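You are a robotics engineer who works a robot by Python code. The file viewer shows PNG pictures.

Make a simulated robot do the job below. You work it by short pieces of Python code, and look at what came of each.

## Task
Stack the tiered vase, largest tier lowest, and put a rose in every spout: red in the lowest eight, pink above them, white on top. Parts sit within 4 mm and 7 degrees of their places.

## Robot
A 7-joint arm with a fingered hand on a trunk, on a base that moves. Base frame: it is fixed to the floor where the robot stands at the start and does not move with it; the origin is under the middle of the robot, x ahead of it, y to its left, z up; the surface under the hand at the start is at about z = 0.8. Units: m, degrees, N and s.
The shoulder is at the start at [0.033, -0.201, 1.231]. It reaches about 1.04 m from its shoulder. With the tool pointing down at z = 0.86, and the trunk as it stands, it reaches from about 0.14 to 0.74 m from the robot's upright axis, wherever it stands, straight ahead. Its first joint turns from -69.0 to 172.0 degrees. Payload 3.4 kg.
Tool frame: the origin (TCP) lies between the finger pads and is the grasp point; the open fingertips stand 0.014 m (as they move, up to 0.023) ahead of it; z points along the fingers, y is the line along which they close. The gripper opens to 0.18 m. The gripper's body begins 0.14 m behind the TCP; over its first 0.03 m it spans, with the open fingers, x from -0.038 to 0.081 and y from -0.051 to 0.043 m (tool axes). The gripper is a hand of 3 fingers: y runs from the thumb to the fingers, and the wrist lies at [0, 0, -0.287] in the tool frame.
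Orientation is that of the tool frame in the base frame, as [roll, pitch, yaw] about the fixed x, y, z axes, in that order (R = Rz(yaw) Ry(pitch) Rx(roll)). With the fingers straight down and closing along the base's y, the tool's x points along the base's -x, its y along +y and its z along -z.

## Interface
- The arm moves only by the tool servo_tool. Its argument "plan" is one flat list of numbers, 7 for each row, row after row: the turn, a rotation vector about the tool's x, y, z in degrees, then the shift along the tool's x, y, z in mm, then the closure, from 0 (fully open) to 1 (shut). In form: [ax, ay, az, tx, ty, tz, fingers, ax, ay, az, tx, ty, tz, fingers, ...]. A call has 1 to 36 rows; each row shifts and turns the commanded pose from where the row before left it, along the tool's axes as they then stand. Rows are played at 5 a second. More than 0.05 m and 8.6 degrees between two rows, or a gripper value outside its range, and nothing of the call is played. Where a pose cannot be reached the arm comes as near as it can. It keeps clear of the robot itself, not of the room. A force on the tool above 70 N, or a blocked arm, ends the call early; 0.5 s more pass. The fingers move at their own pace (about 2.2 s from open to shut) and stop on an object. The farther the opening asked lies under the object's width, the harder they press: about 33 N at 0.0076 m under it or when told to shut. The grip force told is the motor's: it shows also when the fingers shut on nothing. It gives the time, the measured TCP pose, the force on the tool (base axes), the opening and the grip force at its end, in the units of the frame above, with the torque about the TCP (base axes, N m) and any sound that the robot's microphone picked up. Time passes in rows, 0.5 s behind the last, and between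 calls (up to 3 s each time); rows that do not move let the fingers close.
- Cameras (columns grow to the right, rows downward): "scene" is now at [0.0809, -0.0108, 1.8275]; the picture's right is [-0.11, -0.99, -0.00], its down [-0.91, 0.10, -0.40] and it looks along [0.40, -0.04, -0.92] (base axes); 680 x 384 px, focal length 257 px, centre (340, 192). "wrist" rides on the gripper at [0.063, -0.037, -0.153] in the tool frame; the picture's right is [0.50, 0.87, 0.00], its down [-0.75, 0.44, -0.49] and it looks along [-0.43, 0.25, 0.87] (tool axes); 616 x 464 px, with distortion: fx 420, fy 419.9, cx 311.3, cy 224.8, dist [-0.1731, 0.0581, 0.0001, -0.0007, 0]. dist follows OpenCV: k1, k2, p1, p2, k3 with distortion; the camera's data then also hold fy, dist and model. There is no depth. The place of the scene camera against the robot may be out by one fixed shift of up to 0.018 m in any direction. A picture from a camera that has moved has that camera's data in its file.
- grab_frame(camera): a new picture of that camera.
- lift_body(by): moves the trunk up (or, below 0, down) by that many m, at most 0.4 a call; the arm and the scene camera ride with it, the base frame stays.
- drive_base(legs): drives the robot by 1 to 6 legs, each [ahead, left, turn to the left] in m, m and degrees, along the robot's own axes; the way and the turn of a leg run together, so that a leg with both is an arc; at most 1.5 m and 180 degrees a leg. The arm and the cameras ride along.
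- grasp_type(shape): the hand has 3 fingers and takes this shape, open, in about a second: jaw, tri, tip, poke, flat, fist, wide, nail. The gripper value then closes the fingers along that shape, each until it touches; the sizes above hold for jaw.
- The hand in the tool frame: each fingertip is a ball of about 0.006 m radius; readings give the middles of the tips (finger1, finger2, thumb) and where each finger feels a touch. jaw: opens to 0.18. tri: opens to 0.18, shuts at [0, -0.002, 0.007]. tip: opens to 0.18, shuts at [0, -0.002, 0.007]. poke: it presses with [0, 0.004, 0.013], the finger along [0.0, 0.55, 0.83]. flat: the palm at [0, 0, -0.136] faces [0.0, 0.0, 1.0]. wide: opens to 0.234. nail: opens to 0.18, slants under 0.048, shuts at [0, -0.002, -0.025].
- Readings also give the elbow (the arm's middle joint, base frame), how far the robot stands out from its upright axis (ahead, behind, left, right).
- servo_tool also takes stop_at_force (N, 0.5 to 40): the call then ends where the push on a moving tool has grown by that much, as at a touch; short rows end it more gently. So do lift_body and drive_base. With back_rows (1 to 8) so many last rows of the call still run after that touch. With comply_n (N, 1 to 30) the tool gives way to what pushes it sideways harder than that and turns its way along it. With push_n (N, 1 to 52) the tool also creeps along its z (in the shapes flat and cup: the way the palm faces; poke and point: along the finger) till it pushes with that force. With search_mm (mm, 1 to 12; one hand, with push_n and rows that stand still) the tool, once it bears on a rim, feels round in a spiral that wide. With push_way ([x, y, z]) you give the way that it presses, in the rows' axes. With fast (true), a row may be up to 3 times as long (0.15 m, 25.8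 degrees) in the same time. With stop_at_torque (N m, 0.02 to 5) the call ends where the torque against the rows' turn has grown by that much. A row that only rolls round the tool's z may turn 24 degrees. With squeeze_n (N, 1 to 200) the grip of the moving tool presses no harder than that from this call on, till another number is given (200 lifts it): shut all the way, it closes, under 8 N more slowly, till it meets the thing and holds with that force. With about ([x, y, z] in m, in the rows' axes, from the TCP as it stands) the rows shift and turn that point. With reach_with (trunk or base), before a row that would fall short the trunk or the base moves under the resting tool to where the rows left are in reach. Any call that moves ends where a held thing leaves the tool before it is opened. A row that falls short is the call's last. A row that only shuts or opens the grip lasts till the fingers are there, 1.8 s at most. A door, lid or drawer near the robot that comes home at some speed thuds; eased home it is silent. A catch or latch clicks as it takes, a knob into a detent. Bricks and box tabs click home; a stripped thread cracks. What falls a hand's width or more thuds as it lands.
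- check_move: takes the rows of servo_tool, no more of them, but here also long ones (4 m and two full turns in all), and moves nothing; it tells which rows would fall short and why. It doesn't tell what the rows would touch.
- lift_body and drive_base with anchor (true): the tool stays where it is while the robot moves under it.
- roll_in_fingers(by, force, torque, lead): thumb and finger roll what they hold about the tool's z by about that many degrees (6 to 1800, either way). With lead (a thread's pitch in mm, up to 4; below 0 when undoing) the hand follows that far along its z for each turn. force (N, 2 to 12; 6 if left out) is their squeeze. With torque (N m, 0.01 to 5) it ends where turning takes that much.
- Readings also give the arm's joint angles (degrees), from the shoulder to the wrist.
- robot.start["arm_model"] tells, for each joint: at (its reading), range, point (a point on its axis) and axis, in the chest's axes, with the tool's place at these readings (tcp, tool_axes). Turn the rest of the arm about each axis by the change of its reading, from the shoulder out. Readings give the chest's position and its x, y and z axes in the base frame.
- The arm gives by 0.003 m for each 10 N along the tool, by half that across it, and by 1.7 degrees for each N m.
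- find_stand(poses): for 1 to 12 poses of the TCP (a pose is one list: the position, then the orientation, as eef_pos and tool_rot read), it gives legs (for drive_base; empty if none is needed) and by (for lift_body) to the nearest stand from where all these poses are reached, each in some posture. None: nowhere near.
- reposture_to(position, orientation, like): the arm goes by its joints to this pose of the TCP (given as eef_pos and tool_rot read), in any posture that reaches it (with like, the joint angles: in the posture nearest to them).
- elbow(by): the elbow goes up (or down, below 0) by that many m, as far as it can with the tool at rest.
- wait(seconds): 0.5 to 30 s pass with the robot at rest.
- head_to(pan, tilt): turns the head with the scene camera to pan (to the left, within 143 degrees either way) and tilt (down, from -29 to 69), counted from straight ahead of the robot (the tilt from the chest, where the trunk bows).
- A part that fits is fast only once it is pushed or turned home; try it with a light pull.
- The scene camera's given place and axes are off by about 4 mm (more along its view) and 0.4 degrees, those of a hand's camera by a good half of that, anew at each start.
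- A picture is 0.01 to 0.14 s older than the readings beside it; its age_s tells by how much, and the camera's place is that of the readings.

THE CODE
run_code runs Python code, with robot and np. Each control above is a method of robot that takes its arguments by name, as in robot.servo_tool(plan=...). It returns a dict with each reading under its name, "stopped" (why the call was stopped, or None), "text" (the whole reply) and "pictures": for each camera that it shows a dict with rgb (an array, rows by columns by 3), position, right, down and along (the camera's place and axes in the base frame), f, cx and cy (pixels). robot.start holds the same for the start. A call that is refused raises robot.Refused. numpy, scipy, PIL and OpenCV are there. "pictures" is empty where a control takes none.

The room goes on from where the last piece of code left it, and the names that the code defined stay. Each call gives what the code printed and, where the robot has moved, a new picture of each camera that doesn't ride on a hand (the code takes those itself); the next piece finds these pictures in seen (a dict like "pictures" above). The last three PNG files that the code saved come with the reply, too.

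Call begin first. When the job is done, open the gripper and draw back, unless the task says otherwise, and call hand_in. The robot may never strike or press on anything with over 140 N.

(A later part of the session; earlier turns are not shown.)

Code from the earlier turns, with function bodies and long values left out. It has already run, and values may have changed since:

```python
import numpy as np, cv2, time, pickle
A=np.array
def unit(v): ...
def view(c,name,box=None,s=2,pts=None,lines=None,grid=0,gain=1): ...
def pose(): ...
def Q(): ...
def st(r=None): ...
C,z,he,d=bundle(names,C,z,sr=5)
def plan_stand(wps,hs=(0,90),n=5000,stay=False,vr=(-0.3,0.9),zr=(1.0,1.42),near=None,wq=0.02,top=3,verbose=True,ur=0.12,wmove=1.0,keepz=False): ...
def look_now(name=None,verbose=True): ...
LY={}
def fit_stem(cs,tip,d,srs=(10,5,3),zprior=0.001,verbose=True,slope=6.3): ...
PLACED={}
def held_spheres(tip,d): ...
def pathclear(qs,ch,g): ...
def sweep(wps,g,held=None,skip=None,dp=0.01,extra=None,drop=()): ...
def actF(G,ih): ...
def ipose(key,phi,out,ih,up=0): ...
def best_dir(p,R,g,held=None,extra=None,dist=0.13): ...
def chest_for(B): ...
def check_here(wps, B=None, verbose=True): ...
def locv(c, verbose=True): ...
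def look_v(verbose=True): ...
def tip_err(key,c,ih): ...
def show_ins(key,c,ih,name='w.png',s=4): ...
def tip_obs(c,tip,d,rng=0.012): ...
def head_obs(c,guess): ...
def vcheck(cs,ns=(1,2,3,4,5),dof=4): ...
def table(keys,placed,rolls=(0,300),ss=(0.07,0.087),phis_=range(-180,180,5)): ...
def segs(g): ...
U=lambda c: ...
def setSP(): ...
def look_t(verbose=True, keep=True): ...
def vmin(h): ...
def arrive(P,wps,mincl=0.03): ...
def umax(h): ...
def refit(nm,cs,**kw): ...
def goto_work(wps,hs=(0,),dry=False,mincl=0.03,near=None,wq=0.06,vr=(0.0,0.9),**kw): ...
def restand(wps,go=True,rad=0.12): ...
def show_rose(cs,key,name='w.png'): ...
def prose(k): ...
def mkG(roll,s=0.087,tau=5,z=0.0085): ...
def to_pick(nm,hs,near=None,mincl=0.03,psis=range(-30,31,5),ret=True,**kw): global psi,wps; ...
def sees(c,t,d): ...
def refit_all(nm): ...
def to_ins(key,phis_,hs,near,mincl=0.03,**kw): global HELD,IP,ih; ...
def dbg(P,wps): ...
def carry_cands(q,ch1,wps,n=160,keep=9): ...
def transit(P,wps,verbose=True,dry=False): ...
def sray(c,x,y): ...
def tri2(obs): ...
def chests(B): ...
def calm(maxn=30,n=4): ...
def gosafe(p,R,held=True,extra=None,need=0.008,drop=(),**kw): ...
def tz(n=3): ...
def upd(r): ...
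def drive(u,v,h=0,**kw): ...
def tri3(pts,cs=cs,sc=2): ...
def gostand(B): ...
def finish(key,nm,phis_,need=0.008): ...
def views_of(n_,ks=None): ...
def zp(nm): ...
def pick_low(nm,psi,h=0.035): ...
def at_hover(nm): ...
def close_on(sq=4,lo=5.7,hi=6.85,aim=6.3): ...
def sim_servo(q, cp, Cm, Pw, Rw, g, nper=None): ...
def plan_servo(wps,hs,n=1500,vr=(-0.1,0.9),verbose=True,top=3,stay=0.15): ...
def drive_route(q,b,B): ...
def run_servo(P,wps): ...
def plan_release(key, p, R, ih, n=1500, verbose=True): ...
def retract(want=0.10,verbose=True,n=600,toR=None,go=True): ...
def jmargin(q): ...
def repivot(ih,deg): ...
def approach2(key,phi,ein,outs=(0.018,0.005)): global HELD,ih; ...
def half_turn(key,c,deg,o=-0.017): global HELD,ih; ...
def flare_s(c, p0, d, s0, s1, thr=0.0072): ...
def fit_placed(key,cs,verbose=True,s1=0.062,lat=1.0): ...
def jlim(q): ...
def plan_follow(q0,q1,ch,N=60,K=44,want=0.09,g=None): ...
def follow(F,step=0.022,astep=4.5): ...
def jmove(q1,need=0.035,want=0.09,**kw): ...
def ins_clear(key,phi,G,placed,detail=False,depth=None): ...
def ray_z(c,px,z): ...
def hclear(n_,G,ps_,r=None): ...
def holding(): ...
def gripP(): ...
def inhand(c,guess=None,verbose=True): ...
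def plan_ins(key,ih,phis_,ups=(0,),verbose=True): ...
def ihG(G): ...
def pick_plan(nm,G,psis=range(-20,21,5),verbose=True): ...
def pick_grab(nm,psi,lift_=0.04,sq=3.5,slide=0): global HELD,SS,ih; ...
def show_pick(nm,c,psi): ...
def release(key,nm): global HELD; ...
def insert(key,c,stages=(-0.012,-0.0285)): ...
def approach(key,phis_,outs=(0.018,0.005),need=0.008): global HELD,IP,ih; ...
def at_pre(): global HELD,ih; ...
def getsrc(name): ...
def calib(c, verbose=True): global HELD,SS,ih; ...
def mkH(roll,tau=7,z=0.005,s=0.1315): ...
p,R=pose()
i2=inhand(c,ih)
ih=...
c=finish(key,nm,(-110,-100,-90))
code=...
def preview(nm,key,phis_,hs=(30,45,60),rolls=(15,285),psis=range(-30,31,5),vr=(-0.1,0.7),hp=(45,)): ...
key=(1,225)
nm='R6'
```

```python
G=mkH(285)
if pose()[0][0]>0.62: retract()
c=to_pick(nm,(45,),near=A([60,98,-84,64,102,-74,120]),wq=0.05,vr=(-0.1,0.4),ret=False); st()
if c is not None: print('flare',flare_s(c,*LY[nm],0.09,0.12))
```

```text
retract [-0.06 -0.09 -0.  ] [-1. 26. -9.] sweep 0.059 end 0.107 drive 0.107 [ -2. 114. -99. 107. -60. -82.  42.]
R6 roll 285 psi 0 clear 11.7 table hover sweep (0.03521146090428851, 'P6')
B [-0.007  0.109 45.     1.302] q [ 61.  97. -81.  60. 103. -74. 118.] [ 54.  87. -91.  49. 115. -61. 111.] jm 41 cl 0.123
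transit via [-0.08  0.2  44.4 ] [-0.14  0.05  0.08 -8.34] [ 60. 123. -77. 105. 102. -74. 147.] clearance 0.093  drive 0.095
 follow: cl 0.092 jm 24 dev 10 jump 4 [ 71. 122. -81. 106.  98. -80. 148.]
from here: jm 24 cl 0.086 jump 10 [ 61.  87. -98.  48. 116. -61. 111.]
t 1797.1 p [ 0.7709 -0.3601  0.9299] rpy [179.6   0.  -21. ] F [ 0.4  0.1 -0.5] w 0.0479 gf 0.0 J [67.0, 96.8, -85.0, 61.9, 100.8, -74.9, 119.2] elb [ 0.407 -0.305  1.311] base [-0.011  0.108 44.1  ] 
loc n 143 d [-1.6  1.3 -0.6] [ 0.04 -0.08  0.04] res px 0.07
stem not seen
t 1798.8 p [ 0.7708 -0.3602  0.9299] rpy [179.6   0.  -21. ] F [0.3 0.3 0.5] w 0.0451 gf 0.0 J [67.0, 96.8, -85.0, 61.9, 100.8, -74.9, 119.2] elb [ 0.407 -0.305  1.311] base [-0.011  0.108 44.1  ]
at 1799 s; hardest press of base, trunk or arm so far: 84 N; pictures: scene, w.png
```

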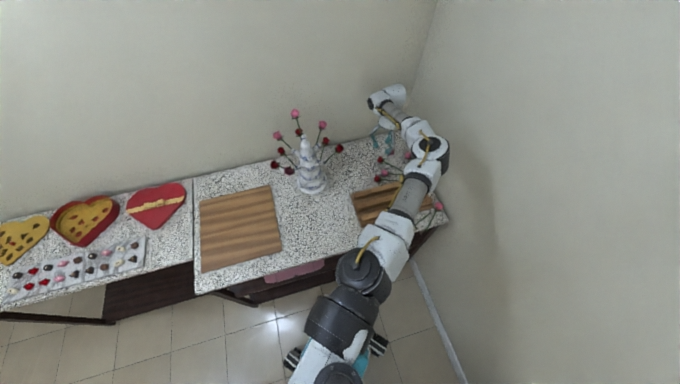

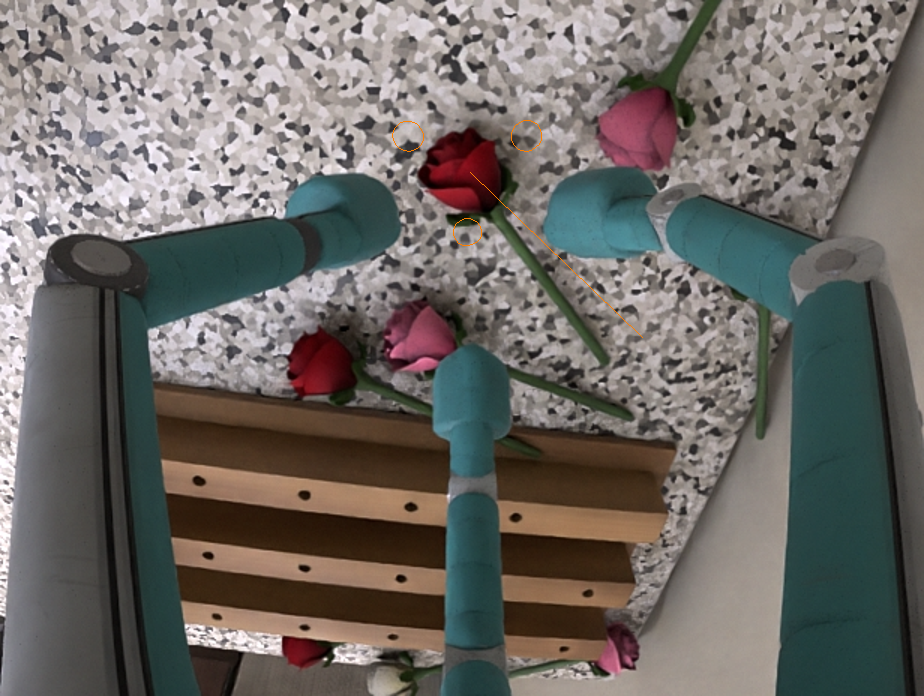

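```python
code='''
def reinit(nm,c,tip_px,head_px,sc=1.5,tipz=0.8026,slope=6.6):
    t=ray_z(c,A(tip_px)/sc,tipz); h=ray_z(c,A(head_px)/sc,tipz+0.1315*np.sin(np.radians(slope))); print('length',np.linalg.norm(h-t).round(4)); d=unit(h-t)
    fs=fit_stem([c],t,d,zprior=0.0002,slope=slope,tipz=tipz)
    if fs is not None: LY[nm]=fs; print('flare',flare_s(c,*fs,0.09,0.12))
'''
exec(code); open('lib2.py','a').write(code)
c=C['h']; reinit(nm,c,(606,363),(461,172))
for k_ in ('P4','R7','P6','P7'):
    print(k_, fit_stem([c],*LY[k_],**zp(k_)) is not None, (LY[k_][0]*1000).round(1))
psi,wps=pick_plan(nm,G,range(-30,31,5)); jm,cl=check_here(wps)
if jm>12 and cl>0.03 and gosafe(*wps[0]) is not None:
    c=at_hover(nm); st()
    if c is not None: print('flare',flare_s(c,*LY[nm],0.09,0.12))
```

```text
length 0.1329
stem n [44] tips [True] tip [ 677.6 -450.   802.6] az 44.6 slope 6.6 res 0.10 dia 4.6
flare 0.10650000000000001
stem n [39] tips [True] tip [ 644.2 -473.5  802.9] az 71.3 slope 6.6 res 0.07 dia 4.6
P4 True [ 644.3 -472.7  802.9]
stem n [21] tips [True] tip [ 616.6 -423.8  810.6] az 68.7 slope 3.4 res 0.05 dia 4.0
R7 True [ 616.9 -424.1  810.6]
stem n [9] tips [False] tip [ 922.7 -470.3  803.2] az 161.3 slope 6.4 res 0.03 dia 4.5
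P6 True [ 922.9 -469.8  803.2]
stem n [44] tips [True] tip [ 636.8 -562.1  797.9] az 25.1 slope 8.3 res 0.08 dia 4.7
P7 True [ 636.8 -562.3  797.9]
R6 roll 285 psi 0 clear 12.0 P6 hover sweep (0.03599009867971922, 'P6')
from here: jm 40 cl 0.123 jump 5 [ 59.  86. -95.  49. 114. -62. 122.]
loc n 148 d [-1.6  1.7 -0.5] [-0.04 -0.1   0.  ] res px 0.07
stem n [43] tips [True] tip [ 677.5 -450.1  802.6] az 44.6 slope 6.6 res 0.14 dia 4.7
R6 shift 0.2 mm, 0.0 deg
loc n 111 d [-1.7  0.7 -0.4] [ 0.   -0.04 -0.02] res px 0.11
stem n [44] tips [True] tip [ 677.  -450.4  802.6] az 44.4 slope 6.6 res 0.10 dia 4.6
R6 shift 0.6 mm, 0.2 deg
{'P6': 11.4, 'head': 5.2}
t 1804.5 p [ 0.7708 -0.3568  0.8574] rpy [179.6   0.2 -30.4] F [0.1 0.1 0.7] w 0.0451 gf 0.1 J [60.4, 90.9, -90.5, 55.6, 108.4, -65.4, 125.4] elb [ 0.432 -0.277  1.291] base [-0.011  0.108 44.1  ] 
flare 0.10650000000000001
at 1804 s; hardest press of base, trunk or arm so far: 84 N; pictures: scene, w.png
```

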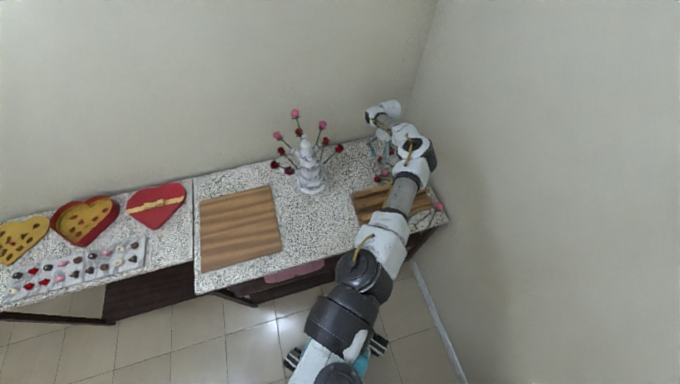

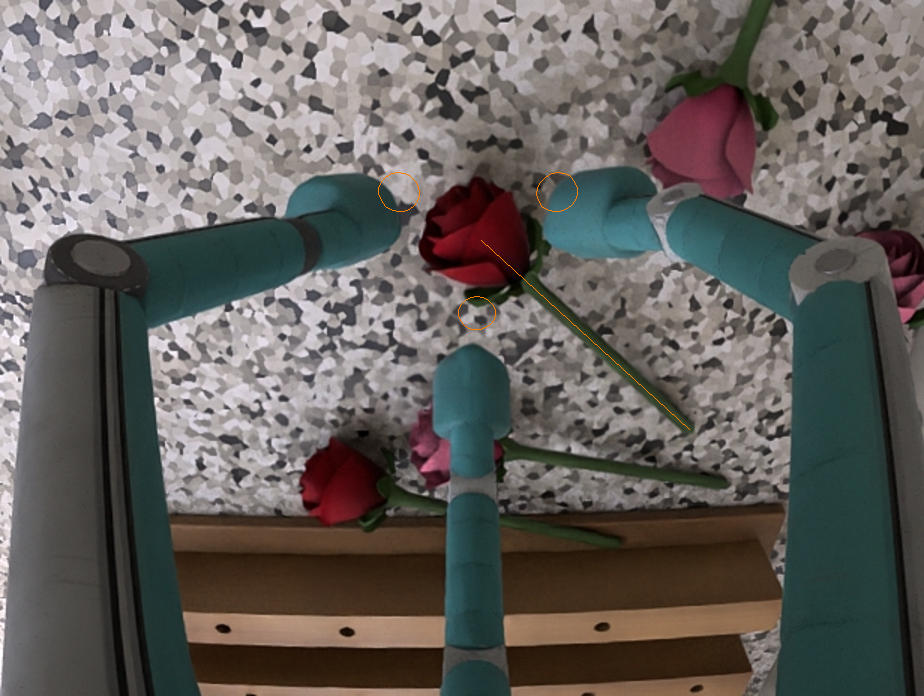

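```python
code='''
def grab(nm,psi,up=A([-0.01,0,0.10]),**kw):
    global ih
    ok=pick_grab(nm,psi,**kw); print('picked',ok)
    if not ok: st(); view(look_now(verbose=False),'w.png',s=1.5,gain=1.3); return False
    p,R=pose(); r=gosafe(p+up,R,need=-0.01); c=look_now(verbose=False); i2=inhand(c,ih); view(c,'w.png',s=1.5,gain=1.3); st()
    if i2 is None or not holding(): return False
    ih=i2; calib(c); return True
'''
exec(code); open('lib2.py','a').write(code)
grab(nm,psi)
```

```text
at head [-0.3  0.5  0.1] [0.06 0.11 0.18]
 grasp z 6.69 contacts 3.0 w 0.0302 gf 4.1 {'touch': [[0.0149, 0.0089, 0.0051], [-0.0163, 0.0087, 0.0066], [-0.0014, -0.017, 0.0081]]} [[19.3, 10.8, 8.2], [-20.2, 11.3, 7.5], [-0.2, -20.8, 7.7]]
stem n [44] tips [True] tip [ 675.  -453.3  802.6] az 44.8 slope 6.6 res 0.11 dia 4.7
s 0.1351 centre [0.4 0.1 4.6]
inhand n 33 tip True [-35.6 129.4  21. ] yaw 0.4 dtau 0.0 dx [ 0.  -0.4 -0.1] tip px [475.6 326.3]
w 0.0306 {'touch': [[0.0147, 0.0106, 0.0064], [-0.016, 0.0094, 0.0062], [-0.0003, -0.0171, 0.0086]]}
picked True
inhand n 41 tip True [-32.7 130.2  20.3] yaw -0.7 dtau -0.4 dx [-0.  -0.1 -0. ] tip px [480.5 324.4]
t 1815.5 p [ 0.7579 -0.3583  0.9614] rpy [179.5   0.2 -30.5] F [-0.1 -1.2 -1.1] w 0.0306 gf 3.3 J [67.2, 100.6, -81.0, 67.6, 98.9, -78.8, 131.1] elb [ 0.391 -0.32   1.322] base [-0.011  0.108 44.1  ] 
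inhand n 41 tip True [-31.8 128.5  18.5] yaw -0.9 dtau -1.0 dx [-0. -0. -0.] tip px [480.4 324.4]
calib s 0.1351 -> 0.1330
at 1815 s; hardest press of base, trunk or arm so far: 84 N; pictures: scene, w.png
```

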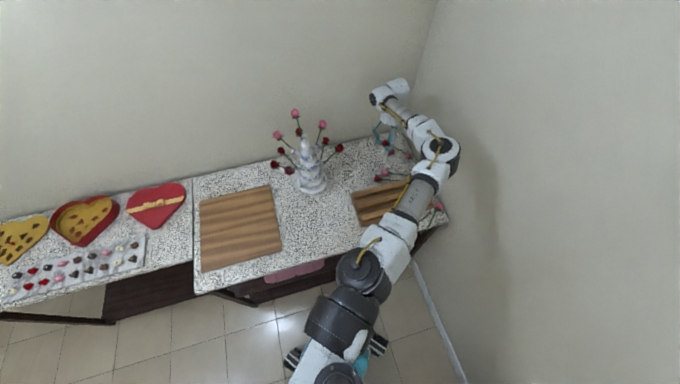

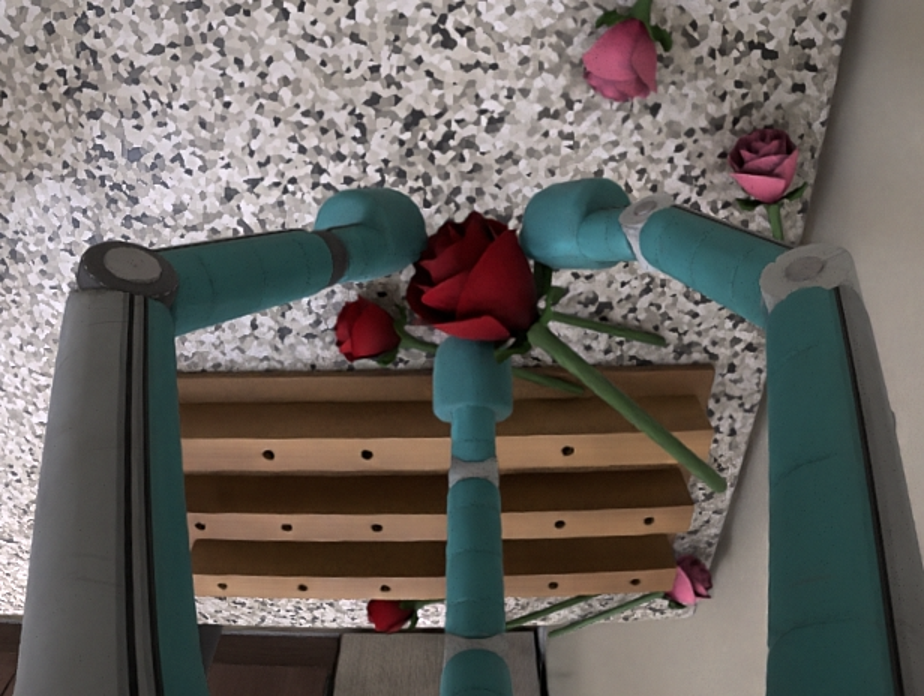

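```python
IP=plan_ins(key,ih,(-110,-100,-90))
for hs in ((45,),(30,)):
    P=plan_stand(IP['wps'],hs=hs,keepz=True,near=A([4,97,-105,63,-31,-67,52]),top=2,wq=0.01,vr=(-0.1,0.8))
print(getsrc('_drive')); print(getsrc('drive_clear')); print(getsrc('umax'),getsrc('vmin'))
```

```text
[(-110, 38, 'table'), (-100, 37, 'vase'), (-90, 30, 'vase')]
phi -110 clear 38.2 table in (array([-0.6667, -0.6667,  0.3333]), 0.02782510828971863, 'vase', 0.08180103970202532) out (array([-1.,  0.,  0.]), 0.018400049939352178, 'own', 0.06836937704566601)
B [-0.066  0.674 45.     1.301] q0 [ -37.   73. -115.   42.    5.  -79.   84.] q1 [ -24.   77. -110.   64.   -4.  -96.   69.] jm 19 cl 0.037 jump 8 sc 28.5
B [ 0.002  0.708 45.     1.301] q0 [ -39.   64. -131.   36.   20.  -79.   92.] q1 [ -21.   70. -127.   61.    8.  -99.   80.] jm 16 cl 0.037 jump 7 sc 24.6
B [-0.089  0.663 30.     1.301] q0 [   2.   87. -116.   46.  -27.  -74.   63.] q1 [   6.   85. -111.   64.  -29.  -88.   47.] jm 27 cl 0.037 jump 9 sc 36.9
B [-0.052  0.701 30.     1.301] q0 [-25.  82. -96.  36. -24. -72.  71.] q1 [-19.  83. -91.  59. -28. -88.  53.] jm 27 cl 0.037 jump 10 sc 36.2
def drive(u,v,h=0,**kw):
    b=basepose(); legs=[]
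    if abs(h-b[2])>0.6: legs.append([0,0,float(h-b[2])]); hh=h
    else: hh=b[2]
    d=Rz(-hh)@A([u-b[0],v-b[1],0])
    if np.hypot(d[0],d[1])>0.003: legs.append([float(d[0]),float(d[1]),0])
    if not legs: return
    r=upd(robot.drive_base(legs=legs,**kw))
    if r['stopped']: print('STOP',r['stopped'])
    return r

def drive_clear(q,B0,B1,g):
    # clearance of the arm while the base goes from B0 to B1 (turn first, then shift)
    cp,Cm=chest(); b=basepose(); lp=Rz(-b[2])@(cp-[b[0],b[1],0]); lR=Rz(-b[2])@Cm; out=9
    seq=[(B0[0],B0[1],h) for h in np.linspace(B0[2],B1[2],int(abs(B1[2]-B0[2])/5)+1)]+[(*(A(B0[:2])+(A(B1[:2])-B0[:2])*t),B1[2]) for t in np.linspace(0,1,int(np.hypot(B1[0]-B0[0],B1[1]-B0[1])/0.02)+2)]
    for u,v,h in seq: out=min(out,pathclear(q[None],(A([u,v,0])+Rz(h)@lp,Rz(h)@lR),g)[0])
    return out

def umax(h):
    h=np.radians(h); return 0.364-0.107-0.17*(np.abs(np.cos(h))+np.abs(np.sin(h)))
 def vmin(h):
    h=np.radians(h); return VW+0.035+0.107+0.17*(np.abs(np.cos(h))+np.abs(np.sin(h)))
at 1815 s; hardest press of base, trunk or arm so far: 84 N; pictures: none, as the robot has not moved
```

```python
c=to_ins(key,(-100,),(30,),near=A([4,97,-105,63,-31,-67,52]),vr=(0.3,0.8),wq=0.03)
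if c is not None: calib(c)
```

```text
phi -100 clear 37.1 [-0.67 -0.67  0.33] [-1.  0.  0.]
retract [-0.11 -0.01  0.16] [-0.  0.  0.] sweep 0.100 end 0.086 drive 0.084 [ 69. 121. -66.  92. 101. -95. 138.]
B [-0.085  0.656 30.     1.31 ] q [ -6.  95. -99.  60. -28. -68.  55.] [ -5.  91. -93.  77. -26. -83.  39.] jm 32 cl 0.071
transit via [-0.18  0.55 30.  ] [-0.08 -0.1   0.07  0.  ] [ -16.   94. -115.   51.  -21.  -69.   79.] clearance 0.124 turn first drive 0.083
 follow: cl 0.134 jm 20 dev 1 jump 4 [ -15.   94. -116.   51.  -21.  -69.   79.]
from here: jm 31 cl 0.071 jump 5 [ -4.  92. -94.  77. -26. -83.  39.]
t 1860.4 p [ 0.5431 -0.1967  1.0217] rpy [ -88.    25.4 -122.4] F [ 0.9  0.1 -0.7] w 0.0311 gf 3.3 J [-5.9, 96.2, -99.7, 61.8, -28.4, -68.7, 55.5] elb [0.226 0.157 1.318] base [-0.084  0.654 29.5  ] 
 look_t [54, 38, 15, 49, 25] gran 28 d [-0.4 -0.2  1.2] [-0.03  0.11  0.01] yaw [-0.5, 0.6, 2.4, 2.1, 0.2] res 0.22
inhand n 41 tip True [-31.6 129.1  11.1] yaw -1.2 dtau -4.2 dx [ 0.  -0.2 -0.1] tip px [485.7 333.7]
0.0311 4.0 {'touch': [[0.0151, 0.0093, 0.006], [-0.0157, 0.0094, 0.0058], [-0.0002, -0.0166, 0.0075]]}
inhand n 41 tip True [-31.6 129.1  11.1] yaw -1.2 dtau -4.2 dx [ 0.  -0.2 -0.1] tip px [485.7 333.6]
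calib s 0.1330 -> 0.1330
at 1862 s; hardest press of base, trunk or arm so far: 84 N; pictures: scene, w.png
```

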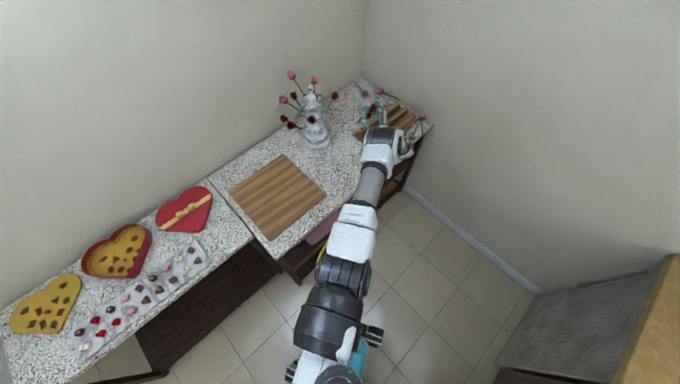

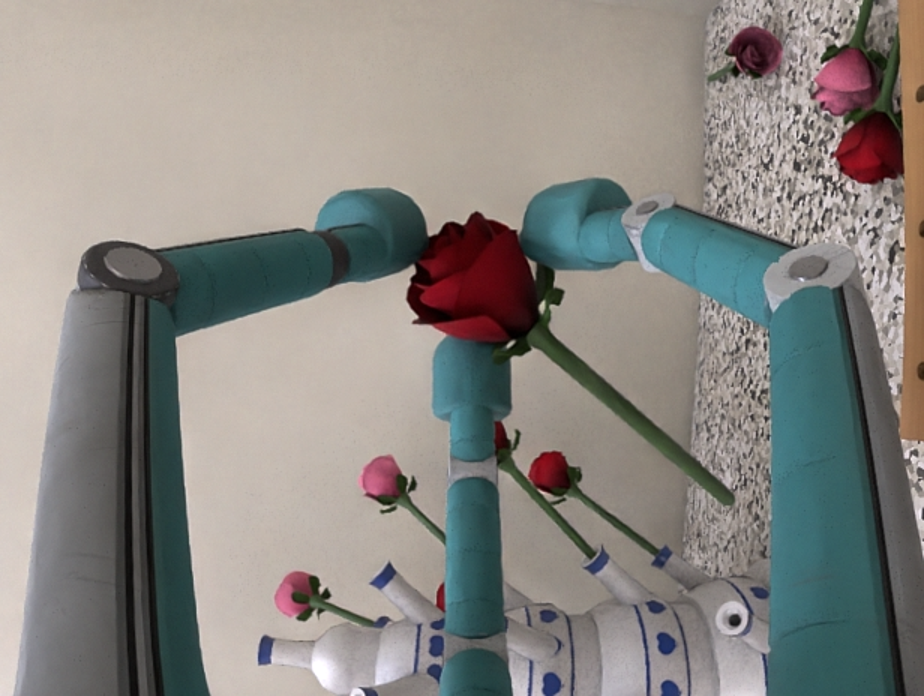

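```python
c=finish(key,nm,(-100,)); print(len(PLACED))
```

```text
[(-100, 33, 'vase')]
phi -100 clear 33.4 vase in (array([-0.6667, -0.6667,  0.3333]), 0.027781818553805352, 'vase', 0.08187458655540715) out (array([-1.,  0.,  0.]), 0.019067792016678655, 'own', 0.0771054793040063)
from here: jm 30 cl 0.058 jump 8 [ -3.  90. -93.  78. -24. -85.  37.]
 look_t [29, 43, 0, 67, 9] gran 81 d [-0.5 -0.1  0.6] [0.02 0.03 0.  ] yaw [-0.2, 0.8, 2.4, 1.7, 0.2] res 0.18
inhand n 41 tip True [-31.5 129.1  11.1] yaw -1.2 dtau -4.2 dx [ 0.  -0.2 -0.1] tip px [485.9 333.5]
 look_t [29, 50, 31, 73, 0] gran 80 d [-0.3 -0.1  1.2] [0.01 0.12 0.  ] yaw [-0.3, 1.2, 1.9, 1.8, 0.2] res 0.2
inhand n 41 tip True [-31.5 129.1  11.1] yaw -1.2 dtau -4.2 dx [ 0.  -0.2 -0.1] tip px [485.9 333.6]
out 18.8 [ 0.3 -1.5 -0.7] ang 0.4 w 0.0311 3.4
 look_t [37, 53, 46, 84, 0] gran 87 d [-0.1 -0.   1.4] [0.01 0.21 0.  ] yaw [-0.3, 1.1, 1.7, 1.9, 0.2] res 0.21
inhand n 41 tip True [-31.6 129.1  11.4] yaw -1.2 dtau -4.1 dx [ 0.  -0.3 -0.1] tip px [485.7 333.3]
out 5.2 [0.5 1.4 1.1] ang 0.1 w 0.0311 2.7
{'touch': [[0.0151, 0.0096, 0.0064], [-0.0155, 0.0083, 0.0056], [-0.0004, -0.0162, 0.0065]]}
out -12.4 [ 0.8 -0.3  0.3] F ax 0.08 lat 0.25 0.0311
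out -28.3 [ 0.2 -1.  -0.5] F ax -0.23 lat 0.30 0.0318
out -29.1 [ 0.3 -0.4 -0. ] F ax -0.23 lat 0.35
out -30.8 [-0.4  0.5  0. ] F ax 0.12 lat 0.25
out -31.7 [ 0.6 -0.4  0.1] F ax -0.15 lat 0.12
out -32.7 [-0.1  0.4  0.2] F ax 1.76 lat 0.19
seated True
back (0.034321490338802337, 'vase')
(1, 225) n [27] off [-0.1  0.7] side -0.0 sag 2.6 flare [np.float64(74.5)]
leave (array([-0.8944,  0.4472,  0.    ]), 0.019908690086338294, (1, 225), 0.07521050423621695)
 look_t [97, 56, 63, 96, 25] gran 110 d [0.  0.1 0.5] [0.   0.01 0.01] yaw [0.1, 1.2, 1.8, 1.9, 0.2] res 0.24
(1, 225) n [27, 27] off [-0.4  0.6] side -0.6 sag 2.9 flare [np.float64(75.0), np.float64(75.5)]
t 1890.4 p [ 0.5282 -0.0371  0.9425] rpy [ -85.3   25.8 -123.4] F [-0.2  0.3  0.2] w 0.0489 gf 0.1 J [-2.6, 90.9, -89.4, 82.9, -24.4, -88.5, 31.5] elb [0.227 0.157 1.279] base [-0.084  0.654 29.5  ] 
10
at 1890 s; hardest press of base, trunk or arm so far: 84 N; pictures: scene, w0.png, w1.png, w2.png
```

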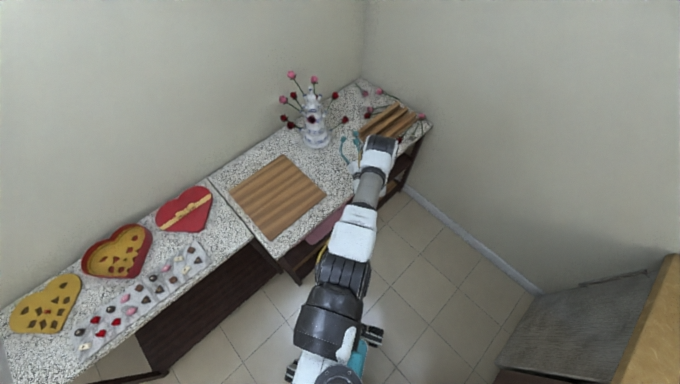

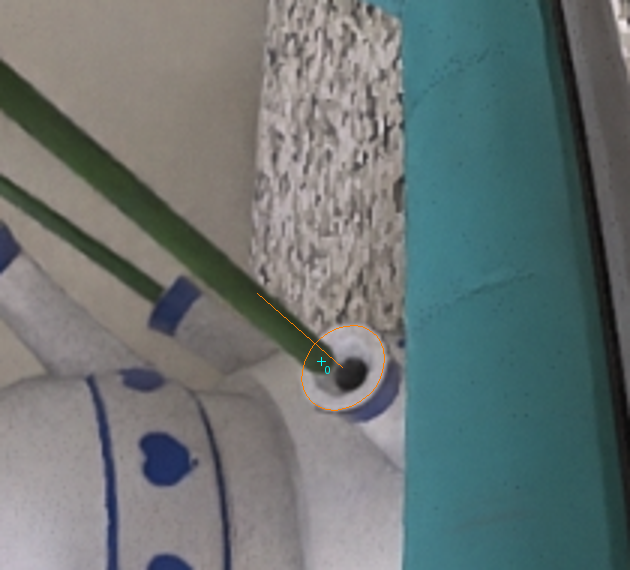

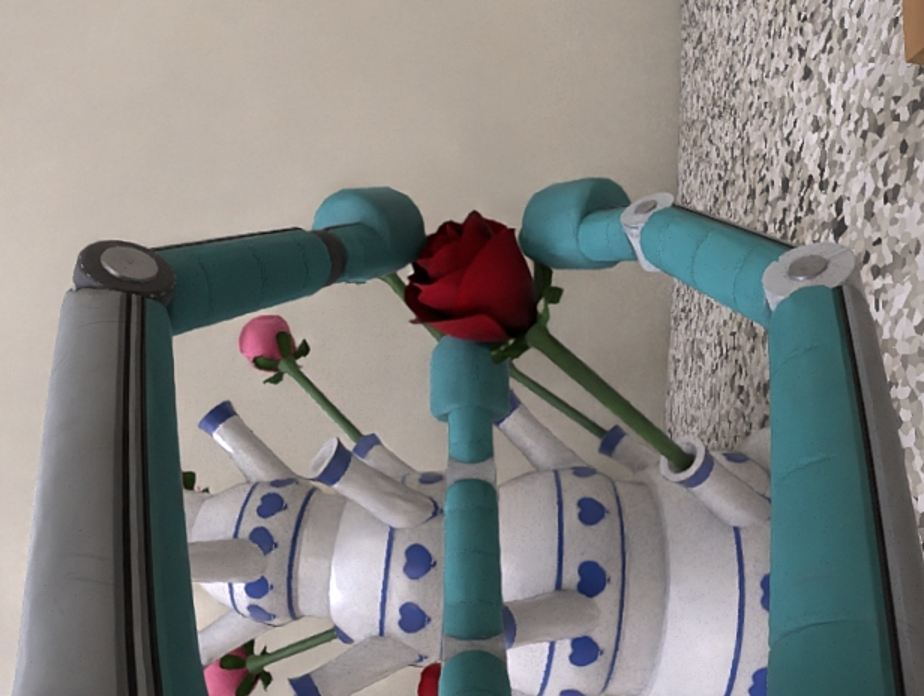

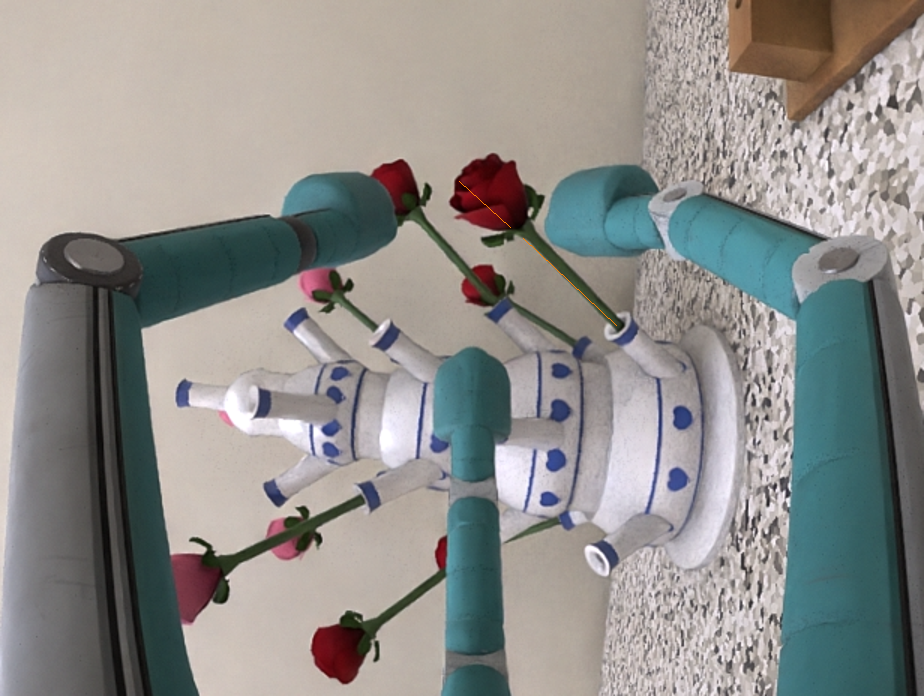

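```python
key=(4,270); nm='P4'
preview(nm,key,list(range(-180,21,20)),hs=(45,))
for n_ in LY:
    for roll in (15,285,195,105):
        G=mkH(roll); (c_,k_),ps_=max(((hclear(n_,G,x),x) for x in range(-35,36,5)),key=lambda o:min(o[0][0],0.012)-abs(o[1])*1e-4); print(n_,roll,ps_,round(c_*1000,1),k_,end=' | ')
    print()
```

```text
P4 roll 15 psi 20 clear 5.4 R7 hover sweep (0.03959398377119807, 'R7')
B [ 0.017 -0.023 45.     1.305] q0 [ -8.  95. -17.  67. 117. -86.  18.] q1 [-10.  90. -22.  72. 114. -75.  20.] jm 29 cl 0.062 jump 4 sc 43.2
[(-180, 42, '(3, 315)'), (-160, 26, '(2, 270)'), (-140, 25, '(2, 270)'), (-120, 38, '(2, 270)'), (-100, 45, 'vase'), (-80, 45, 'vase'), (-60, 45, 'vase'), (-40, 45, 'vase'), (-20, 45, 'vase'), (0, 45, 'vase'), (20, 34, 'vase')]
phi -180 clear 41.9 (3, 315) in (array([-0.8944,  0.    ,  0.4472]), 0.02237350729107857, 'vase', 0.10958740723133087) out (array([ 0.4082, -0.4082,  0.8165]), 0.006503309802031783, 'own', 0.06486117396287933)
B [ 0.017 -0.04  45.     1.305] q0 [  11.  101.  -63.   76. -119. -107.  -59.] q1 [  32.   75.  -49.   28. -142. -109.  -26.] jm 6 cl 0.031 jump 9 sc 10.6
B [ 0.017 -0.044 45.     1.305] q0 [  8. 103. -71.  96.  56. 107.  99.] q1 [ 21.  77. -60.  48.  47. 106. 131.] jm 8 cl 0.027 jump 10 sc 9.9
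P4 roll 285 psi 10 clear 3.1 R7 hover sweep (0.027406117389188335, 'R7')
B [ 0.017  0.189 45.     1.305] q0 [ 54. 100. -85.  53. 116. -79.  86.] q1 [  51.   93. -101.   49.  131.  -66.   80.] jm 33 cl 0.133 jump 4 sc 45.7
[(-180, 41, '(2, 270)'), (-160, 45, 'vase'), (-140, 45, 'vase'), (-120, 45, 'vase'), (-100, 45, 'vase'), (-80, 45, 'vase'), (-60, 42, 'vase'), (-40, 32, 'vase'), (-20, 35, 'vase'), (0, 45, 'vase'), (20, 36, 'back')]
phi -180 clear 40.8 (2, 270) in (array([-0.8944,  0.    ,  0.4472]), 0.02237350729107857, 'vase', 0.10958740723133087) out (array([-0.4082, -0.4082,  0.8165]), 0.005711708659272791, 'own', 0.06486117396287933)
B [ 0.003 -0.057 45.     1.305] q0 [   3.  100.  -53.   75. -119. -105.   32.] q1 [   1.   89.  -40.   55. -126. -106.   46.] jm 9 cl 0.023 jump 9 sc 11.4
B [-0.005 -0.03  45.     1.305] q0 [  16.   98.  -65.   71. -121. -107.   36.] q1 [  15.   88.  -56.   49. -125. -110.   49.] jm 2 cl 0.040 jump 11 sc 11.2
R7 15 -5 -5.2 P4 | R7 285 0 2.5 P4 | R7 195 0 11.7 table | R7 105 -5 5.7 P4 | 
R8 15 -15 5.3 rack | R8 285 -15 1.8 rack | R8 195 -20 7.1 table | R8 105 -10 8.1 rack | 
P4 15 20 5.4 R7 | P4 285 10 3.1 R7 | P4 195 30 -1.1 R7 | P4 105 20 3.8 R7 | 
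P6 15 0 12.1 table | P6 285 0 12.1 table | P6 195 0 12.1 table | P6 105 0 12.1 table | 
P7 15 -15 4.2 table | P7 285 -20 4.0 table | P7 195 -20 5.3 table | P7 105 -5 9.2 table | 
P8 15 -35 -8.0 rack | P8 285 -30 -8.3 rack | P8 195 -25 0.5 right | P8 105 -35 -8.5 rack | 
W 15 0 13.7 table | W 285 -5 11.9 R8 | W 195 -5 12.3 R8 | W 105 -5 11.7 R8 |
at 1890 s; hardest press of base, trunk or arm so far: 84 N; pictures: none, as the robot has not moved
```

```python
nm='P6'
preview(nm,None,None,hp=(45,)); preview(nm,None,None,hp=(30,)); 
for ph in (-140,-120,-100,-80):
    preview(None,key,(ph,),hs=(45,),rolls=(285,))
```

```text
P6 roll 15 psi 0 clear 12.1 table hover sweep (0.049059075959609295, 'table')
B [ 0.007  0.002 45.     1.305] q0 [ 69.  96. -86.  65.  99. -74. -74.] q1 [ 61.  87. -97.  54. 111. -60. -80.] jm 41 cl 0.063 jump 4 sc 44.4
P6 roll 285 psi 0 clear 12.1 table hover sweep (0.0490590686053038, 'table')
B [ 0.017  0.013 45.     1.305] q0 [ 63.  98. -83.  66. 101. -73.  15.] q1 [ 57.  88. -93.  55. 112. -59.  10.] jm 42 cl 0.068 jump 4 sc 46.2
P6 roll 15 psi 0 clear 12.1 table hover sweep (0.049059075959609295, 'table')
B [ 0.025  0.019 30.     1.305] q0 [ 67.  76. -72.  60.  87. -83. -74.] q1 [ 59.  68. -74.  48.  91. -71. -79.] jm 32 cl 0.061 jump 4 sc 45.1
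P6 roll 285 psi 0 clear 12.1 table hover sweep (0.0490590686053038, 'table')
B [ 0.025  0.036 30.     1.305] q0 [ 77.  76. -87.  57.  92. -80.  13.] q1 [ 66.  68. -89.  43.  99. -68.   7.] jm 35 cl 0.073 jump 5 sc 46.8
[(-140, 45, 'vase')]
phi -140 clear 45.0 vase in (array([-0.5774, -0.5774,  0.5774]), 0.027085088685154916, 'vase', 0.08041668173348893) out (array([-0.7071, -0.7071,  0.    ]), 0.015257716342058681, 'own', 0.07651411215691034)
B [-0.079  0.07  45.     1.305] q0 [  62.  116. -106.   77. -113.  -77.   53.] q1 [  60.  103. -126.   70.  -99.  -94.   43.] jm 21 cl 0.050 jump 4 sc 34.1
B [-0.1   -0.029 45.     1.305] q0 [  6. 113. -71.  84. -86. -89.  40.] q1 [ -5.  99. -66.  78. -87. -95.  33.] jm 20 cl 0.048 jump 5 sc 33.5
[(-120, 45, 'vase')]
phi -120 clear 45.0 vase in (array([-0.7071, -0.7071,  0.    ]), 0.02349497799575329, 'vase', 0.09736091178202043) out (array([-0.4472, -0.8944,  0.    ]), 0.018075554697217434, 'own', 0.11315142004365293)
B [-0.101  0.055 45.     1.305] q0 [ 21. 116. -93.  93. -79. -81.  38.] q1 [ 18. 109. -93.  88. -78. -84.  36.] jm 31 cl 0.083 jump 4 sc 49.0
B [-0.099  0.052 45.     1.305] q0 [  37.  117. -101.   93.  -86.  -74.   36.] q1 [  35.  110. -102.   89.  -83.  -78.   34.] jm 30 cl 0.072 jump 3 sc 48.1
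[(-100, 45, 'vase')]
phi -100 clear 45.0 vase in (array([-0.7071, -0.7071,  0.    ]), 0.02349497799575329, 'vase', 0.09736091178202029) out (array([-0.7071, -0.7071,  0.    ]), 0.020105171119419275, 'own', 0.11753328125115957)
B [-0.081  0.325 45.     1.305] q0 [  17.  118. -117.   73.  -71.  -83.   68.] q1 [  16.  116. -117.   80.  -69.  -87.   60.] jm 28 cl 0.134 jump 5 sc 46.6
B [-0.09   0.307 45.     1.305] q0 [  16.  119. -113.   76.  -71.  -81.   66.] q1 [  15.  117. -114.   83.  -69.  -85.   58.] jm 28 cl 0.134 jump 5 sc 46.0
[(-80, 45, 'vase')]
phi -80 clear 45.0 vase in (array([-0.7071, -0.7071,  0.    ]), 0.02349497799575329, 'vase', 0.09736091178202043) out (array([-0.8944, -0.4472,  0.    ]), 0.022597323306905847, 'own', 0.12112813664750857)
B [-0.093  0.492 45.     1.305] q0 [ -36.  105. -117.   56.  -35.  -83.  103.] q1 [ -35.  113. -108.   77.  -41.  -89.   88.] jm 26 cl 0.138 jump 6 sc 44.7
B [-0.096  0.452 45.     1.305] q0 [ -18.  113. -116.   65.  -50.  -77.   92.] q1 [ -19.  119. -109.   84.  -51.  -83.   78.] jm 25 cl 0.134 jump 5 sc 44.3
at 1890 s; hardest press of base, trunk or arm so far: 84 N; pictures: none, as the robot has not moved
```

```python
G=mkH(285)
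retract()
c=to_pick(nm,(45,),near=A([63,98,-83,66,101,-73,15]),wq=0.05,vr=(-0.1,0.4),ret=False); st()
if c is not None: print('flare',flare_s(c,*LY[nm],0.09,0.12))
```

```text
retract [-0.02 -0.03  0.05] [-2. 15. 26.] sweep 0.076 end 0.102 drive 0.102 [-13. 102. -99.  75. -52. -83.  54.]
P6 roll 285 psi 0 clear 12.1 table hover sweep (0.0490590686053038, 'table')
B [ 0.017  0.008 45.     1.306] q [ 62.  98. -82.  67. 101. -72.  16.] [ 56.  88. -92.  56. 111. -59.  11.] jm 43 cl 0.063
transit via [-0.18  0.35 29.5 ] [0.   0.   0.14 0.  ] [ 68. 100. -65.  68.  92. -94.  17.] clearance 0.092  drive 0.058
 follow: cl 0.090 jm 25 dev 14 jump 4 [ 54. 102. -55.  68.  97. -90.  17.]
from here: jm 26 cl 0.051 jump 4 [ 44.  88. -78.  55. 110. -60.  10.]
t 1930.3 p [ 0.7992 -0.4286  0.9333] rpy [179.4   0.3  86.7] F [-0.6 -0.1 -0.4] w 0.0489 gf 0.1 J [46.7, 98.3, -69.9, 66.2, 104.7, -70.4, 14.9] elb [ 0.438 -0.393  1.331] base [ 0.015  0.016 44.9  ] 
loc n 91 d [-2.1  0.7  0.6] [-0.23 -0.15  0.07] res px 0.1
stem n [44] tips [True] tip [ 923.6 -470.2  803.2] az 161.4 slope 6.4 res 0.09 dia 4.6
P6 shift 0.8 mm, 0.2 deg
loc n 51 d [-0.3 -0.   0.5] [-0.14 -0.09  0.03] res px 0.13
stem n [44] tips [True] tip [ 924.2 -470.2  803.2] az 161.6 slope 6.4 res 0.13 dia 4.8
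P6 shift 0.6 mm, 0.2 deg
{'head': 5.2}
t 1935.6 p [ 0.7986 -0.4287  0.8563] rpy [179.4   0.3  86.7] F [1.5 0.4 0. ] w 0.0446 gf 0.1 J [42.6, 92.4, -74.5, 60.3, 108.5, -62.3, 12.2] elb [ 0.456 -0.377  1.3  ] base [ 0.015  0.016 44.9  ] 
flare 0.10450000000000001
at 1936 s; hardest press of base, trunk or arm so far: 84 N; pictures: scene, w.png
```

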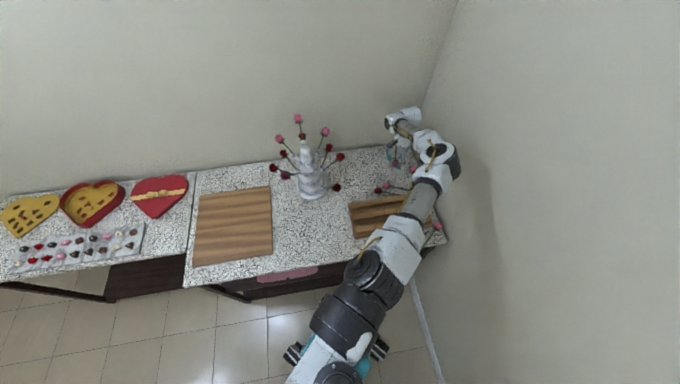

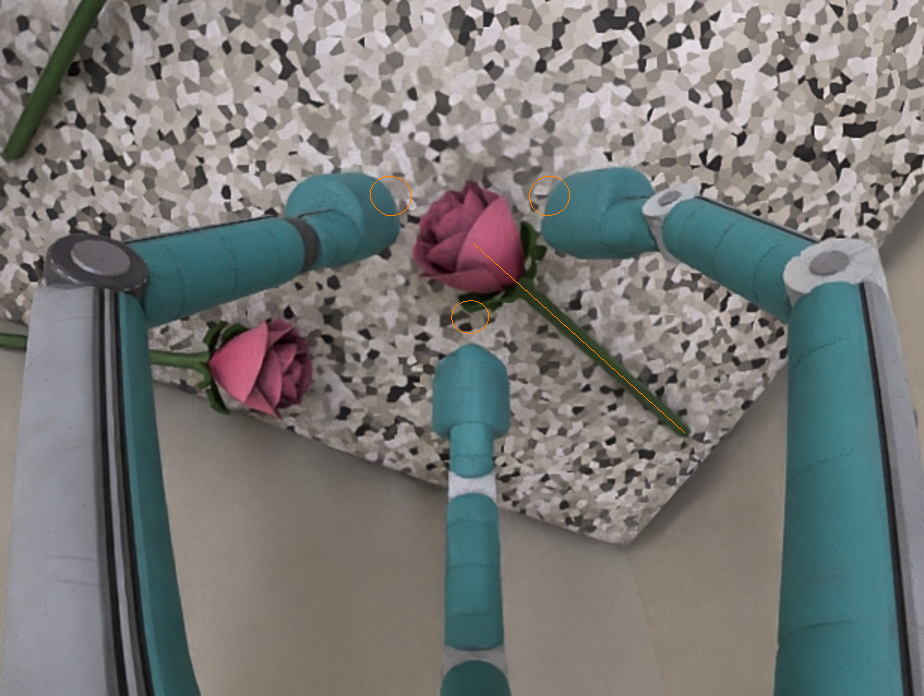

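```python
grab(nm,psi,up=A([-0.04,0.02,0.10]))
```

```text
at head [-0.4  0.3  0. ] [-0.05  0.24  0.04]
 grasp z 6.70 contacts 3.0 w 0.0312 gf 3.6 {'touch': [[0.0146, 0.0083, 0.0063], [-0.0168, 0.0091, 0.0064], [-0.001, -0.0179, 0.0082]]} [[19.6, 11.6, 7.4], [-20.8, 10.2, 8.0], [-0.7, -21.9, 7.4]]
stem n [44] tips [True] tip [ 926.6 -472.6  803.2] az 161.0 slope 6.4 res 0.08 dia 4.9
s 0.1349 centre [-0.3 -0.   4.6]
inhand n 41 tip True [-38.4 128.5  20. ] yaw 1.4 dtau -0.4 dx [ 0.  -0.1 -0. ] tip px [472.  330.1]
w 0.0316 {'touch': [[0.0139, 0.0089, 0.0054], [-0.0159, 0.0091, 0.0054], [-0.001, -0.0176, 0.0081]]}
picked True
inhand n 41 tip True [-36.7 129.   19.9] yaw 0.8 dtau -0.5 dx [-0.   0.1  0. ] tip px [474.6 328.6]
t 1946.6 p [ 0.7595 -0.4072  0.9631] rpy [179.5   0.3  86.7] F [-0.6 -0.4 -1.2] w 0.0317 gf 3.5 J [47.8, 107.0, -71.6, 81.8, 104.8, -68.8, 22.4] elb [ 0.399 -0.418  1.373] base [ 0.015  0.016 44.9  ] 
inhand n 41 tip True [-36.  127.7  18.7] yaw 0.6 dtau -0.9 dx [-0.  0.  0.] tip px [474.5 328.5]
calib s 0.1349 -> 0.1334
at 1947 s; hardest press of base, trunk or arm so far: 84 N; pictures: scene, w.png
```

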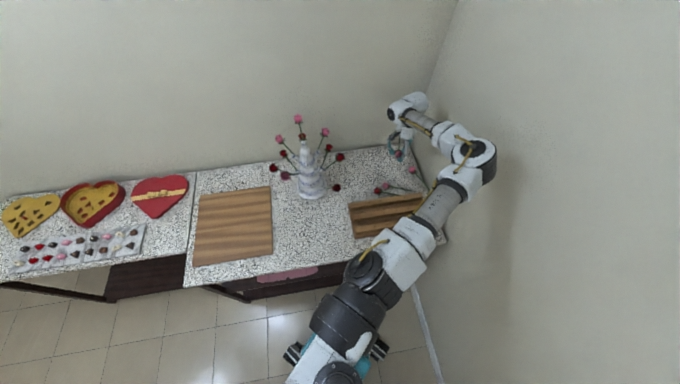

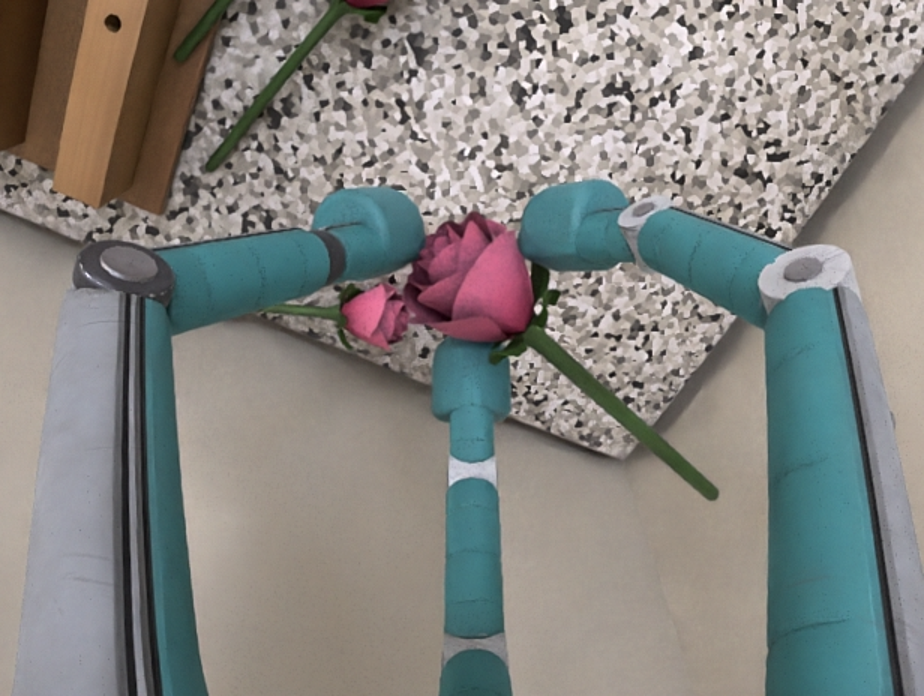

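```python
c=to_ins(key,(-110,),(45,),near=A([19,117,-105,83,-75,-82,50]),vr=(0.0,0.45),wq=0.03)
if c is not None: calib(c)
```

```text
phi -110 clear 45.0 [-0.71 -0.71  0.  ] [-0.71 -0.71  0.  ]
retract [-0.16  0.02  0.05] [-11.  25. -59.] sweep 0.053 end 0.041 drive 0.040 [ 42. 114. -66.  90. 120. -92.  83.]
B [-0.101  0.185 45.     1.309] q [  22.  119. -105.   85.  -76.  -81.   50.] [  20.  115. -106.   89.  -73.  -86.   43.] jm 28 cl 0.120
transit via [-0.18  0.35 44.9 ] [-0.07 -0.02  0.07 -0.  ] [  21.  131. -110.   95.  -79.  -86.   53.] clearance 0.122  drive 0.042
 follow: cl 0.125 jm 14 dev 22 jump 5 [  -1.  127. -107.   96.  -66. -101.   58.]
from here: jm 13 cl 0.099 jump 4 [ -5. 114. -93.  90. -63. -96.  47.]
t 1985.5 p [ 0.6781 -0.2269  1.1783] rpy [-81.6  21.8 -65.6] F [ 0.3 -0.4 -0.3] w 0.0322 gf 2.6 J [-1.5, 118.0, -96.1, 86.5, -64.5, -92.3, 53.8] elb [ 0.306 -0.193  1.462] base [-0.096  0.186 44.7  ] 
 look_t [0, 0, 39, 67, 21] gran 0 d [ 0.7  1.8 -0.3] [-0.06  0.12 -0.02] yaw [0.1, 1.2, 1.8, 2.0, 0.2] res 0.26
inhand n 40 tip True [-34.6 128.7  11.6] yaw 0.0 dtau -4.0 dx [-0.   0.3  0.1] tip px [481.4 336.2]
0.0322 2.8 {'touch': [[0.0147, 0.0082, 0.0059], [-0.0161, 0.0091, 0.0067], [-0.0007, -0.0172, 0.0069]]}
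inhand n 40 tip True [-33.8 127.3  10.2] yaw -0.1 dtau -4.6 dx [-0.   0.4  0.1] tip px [481.4 336.2]
calib s 0.1334 -> 0.1318
at 1987 s; hardest press of base, trunk or arm so far: 84 N; pictures: scene, w.png
```

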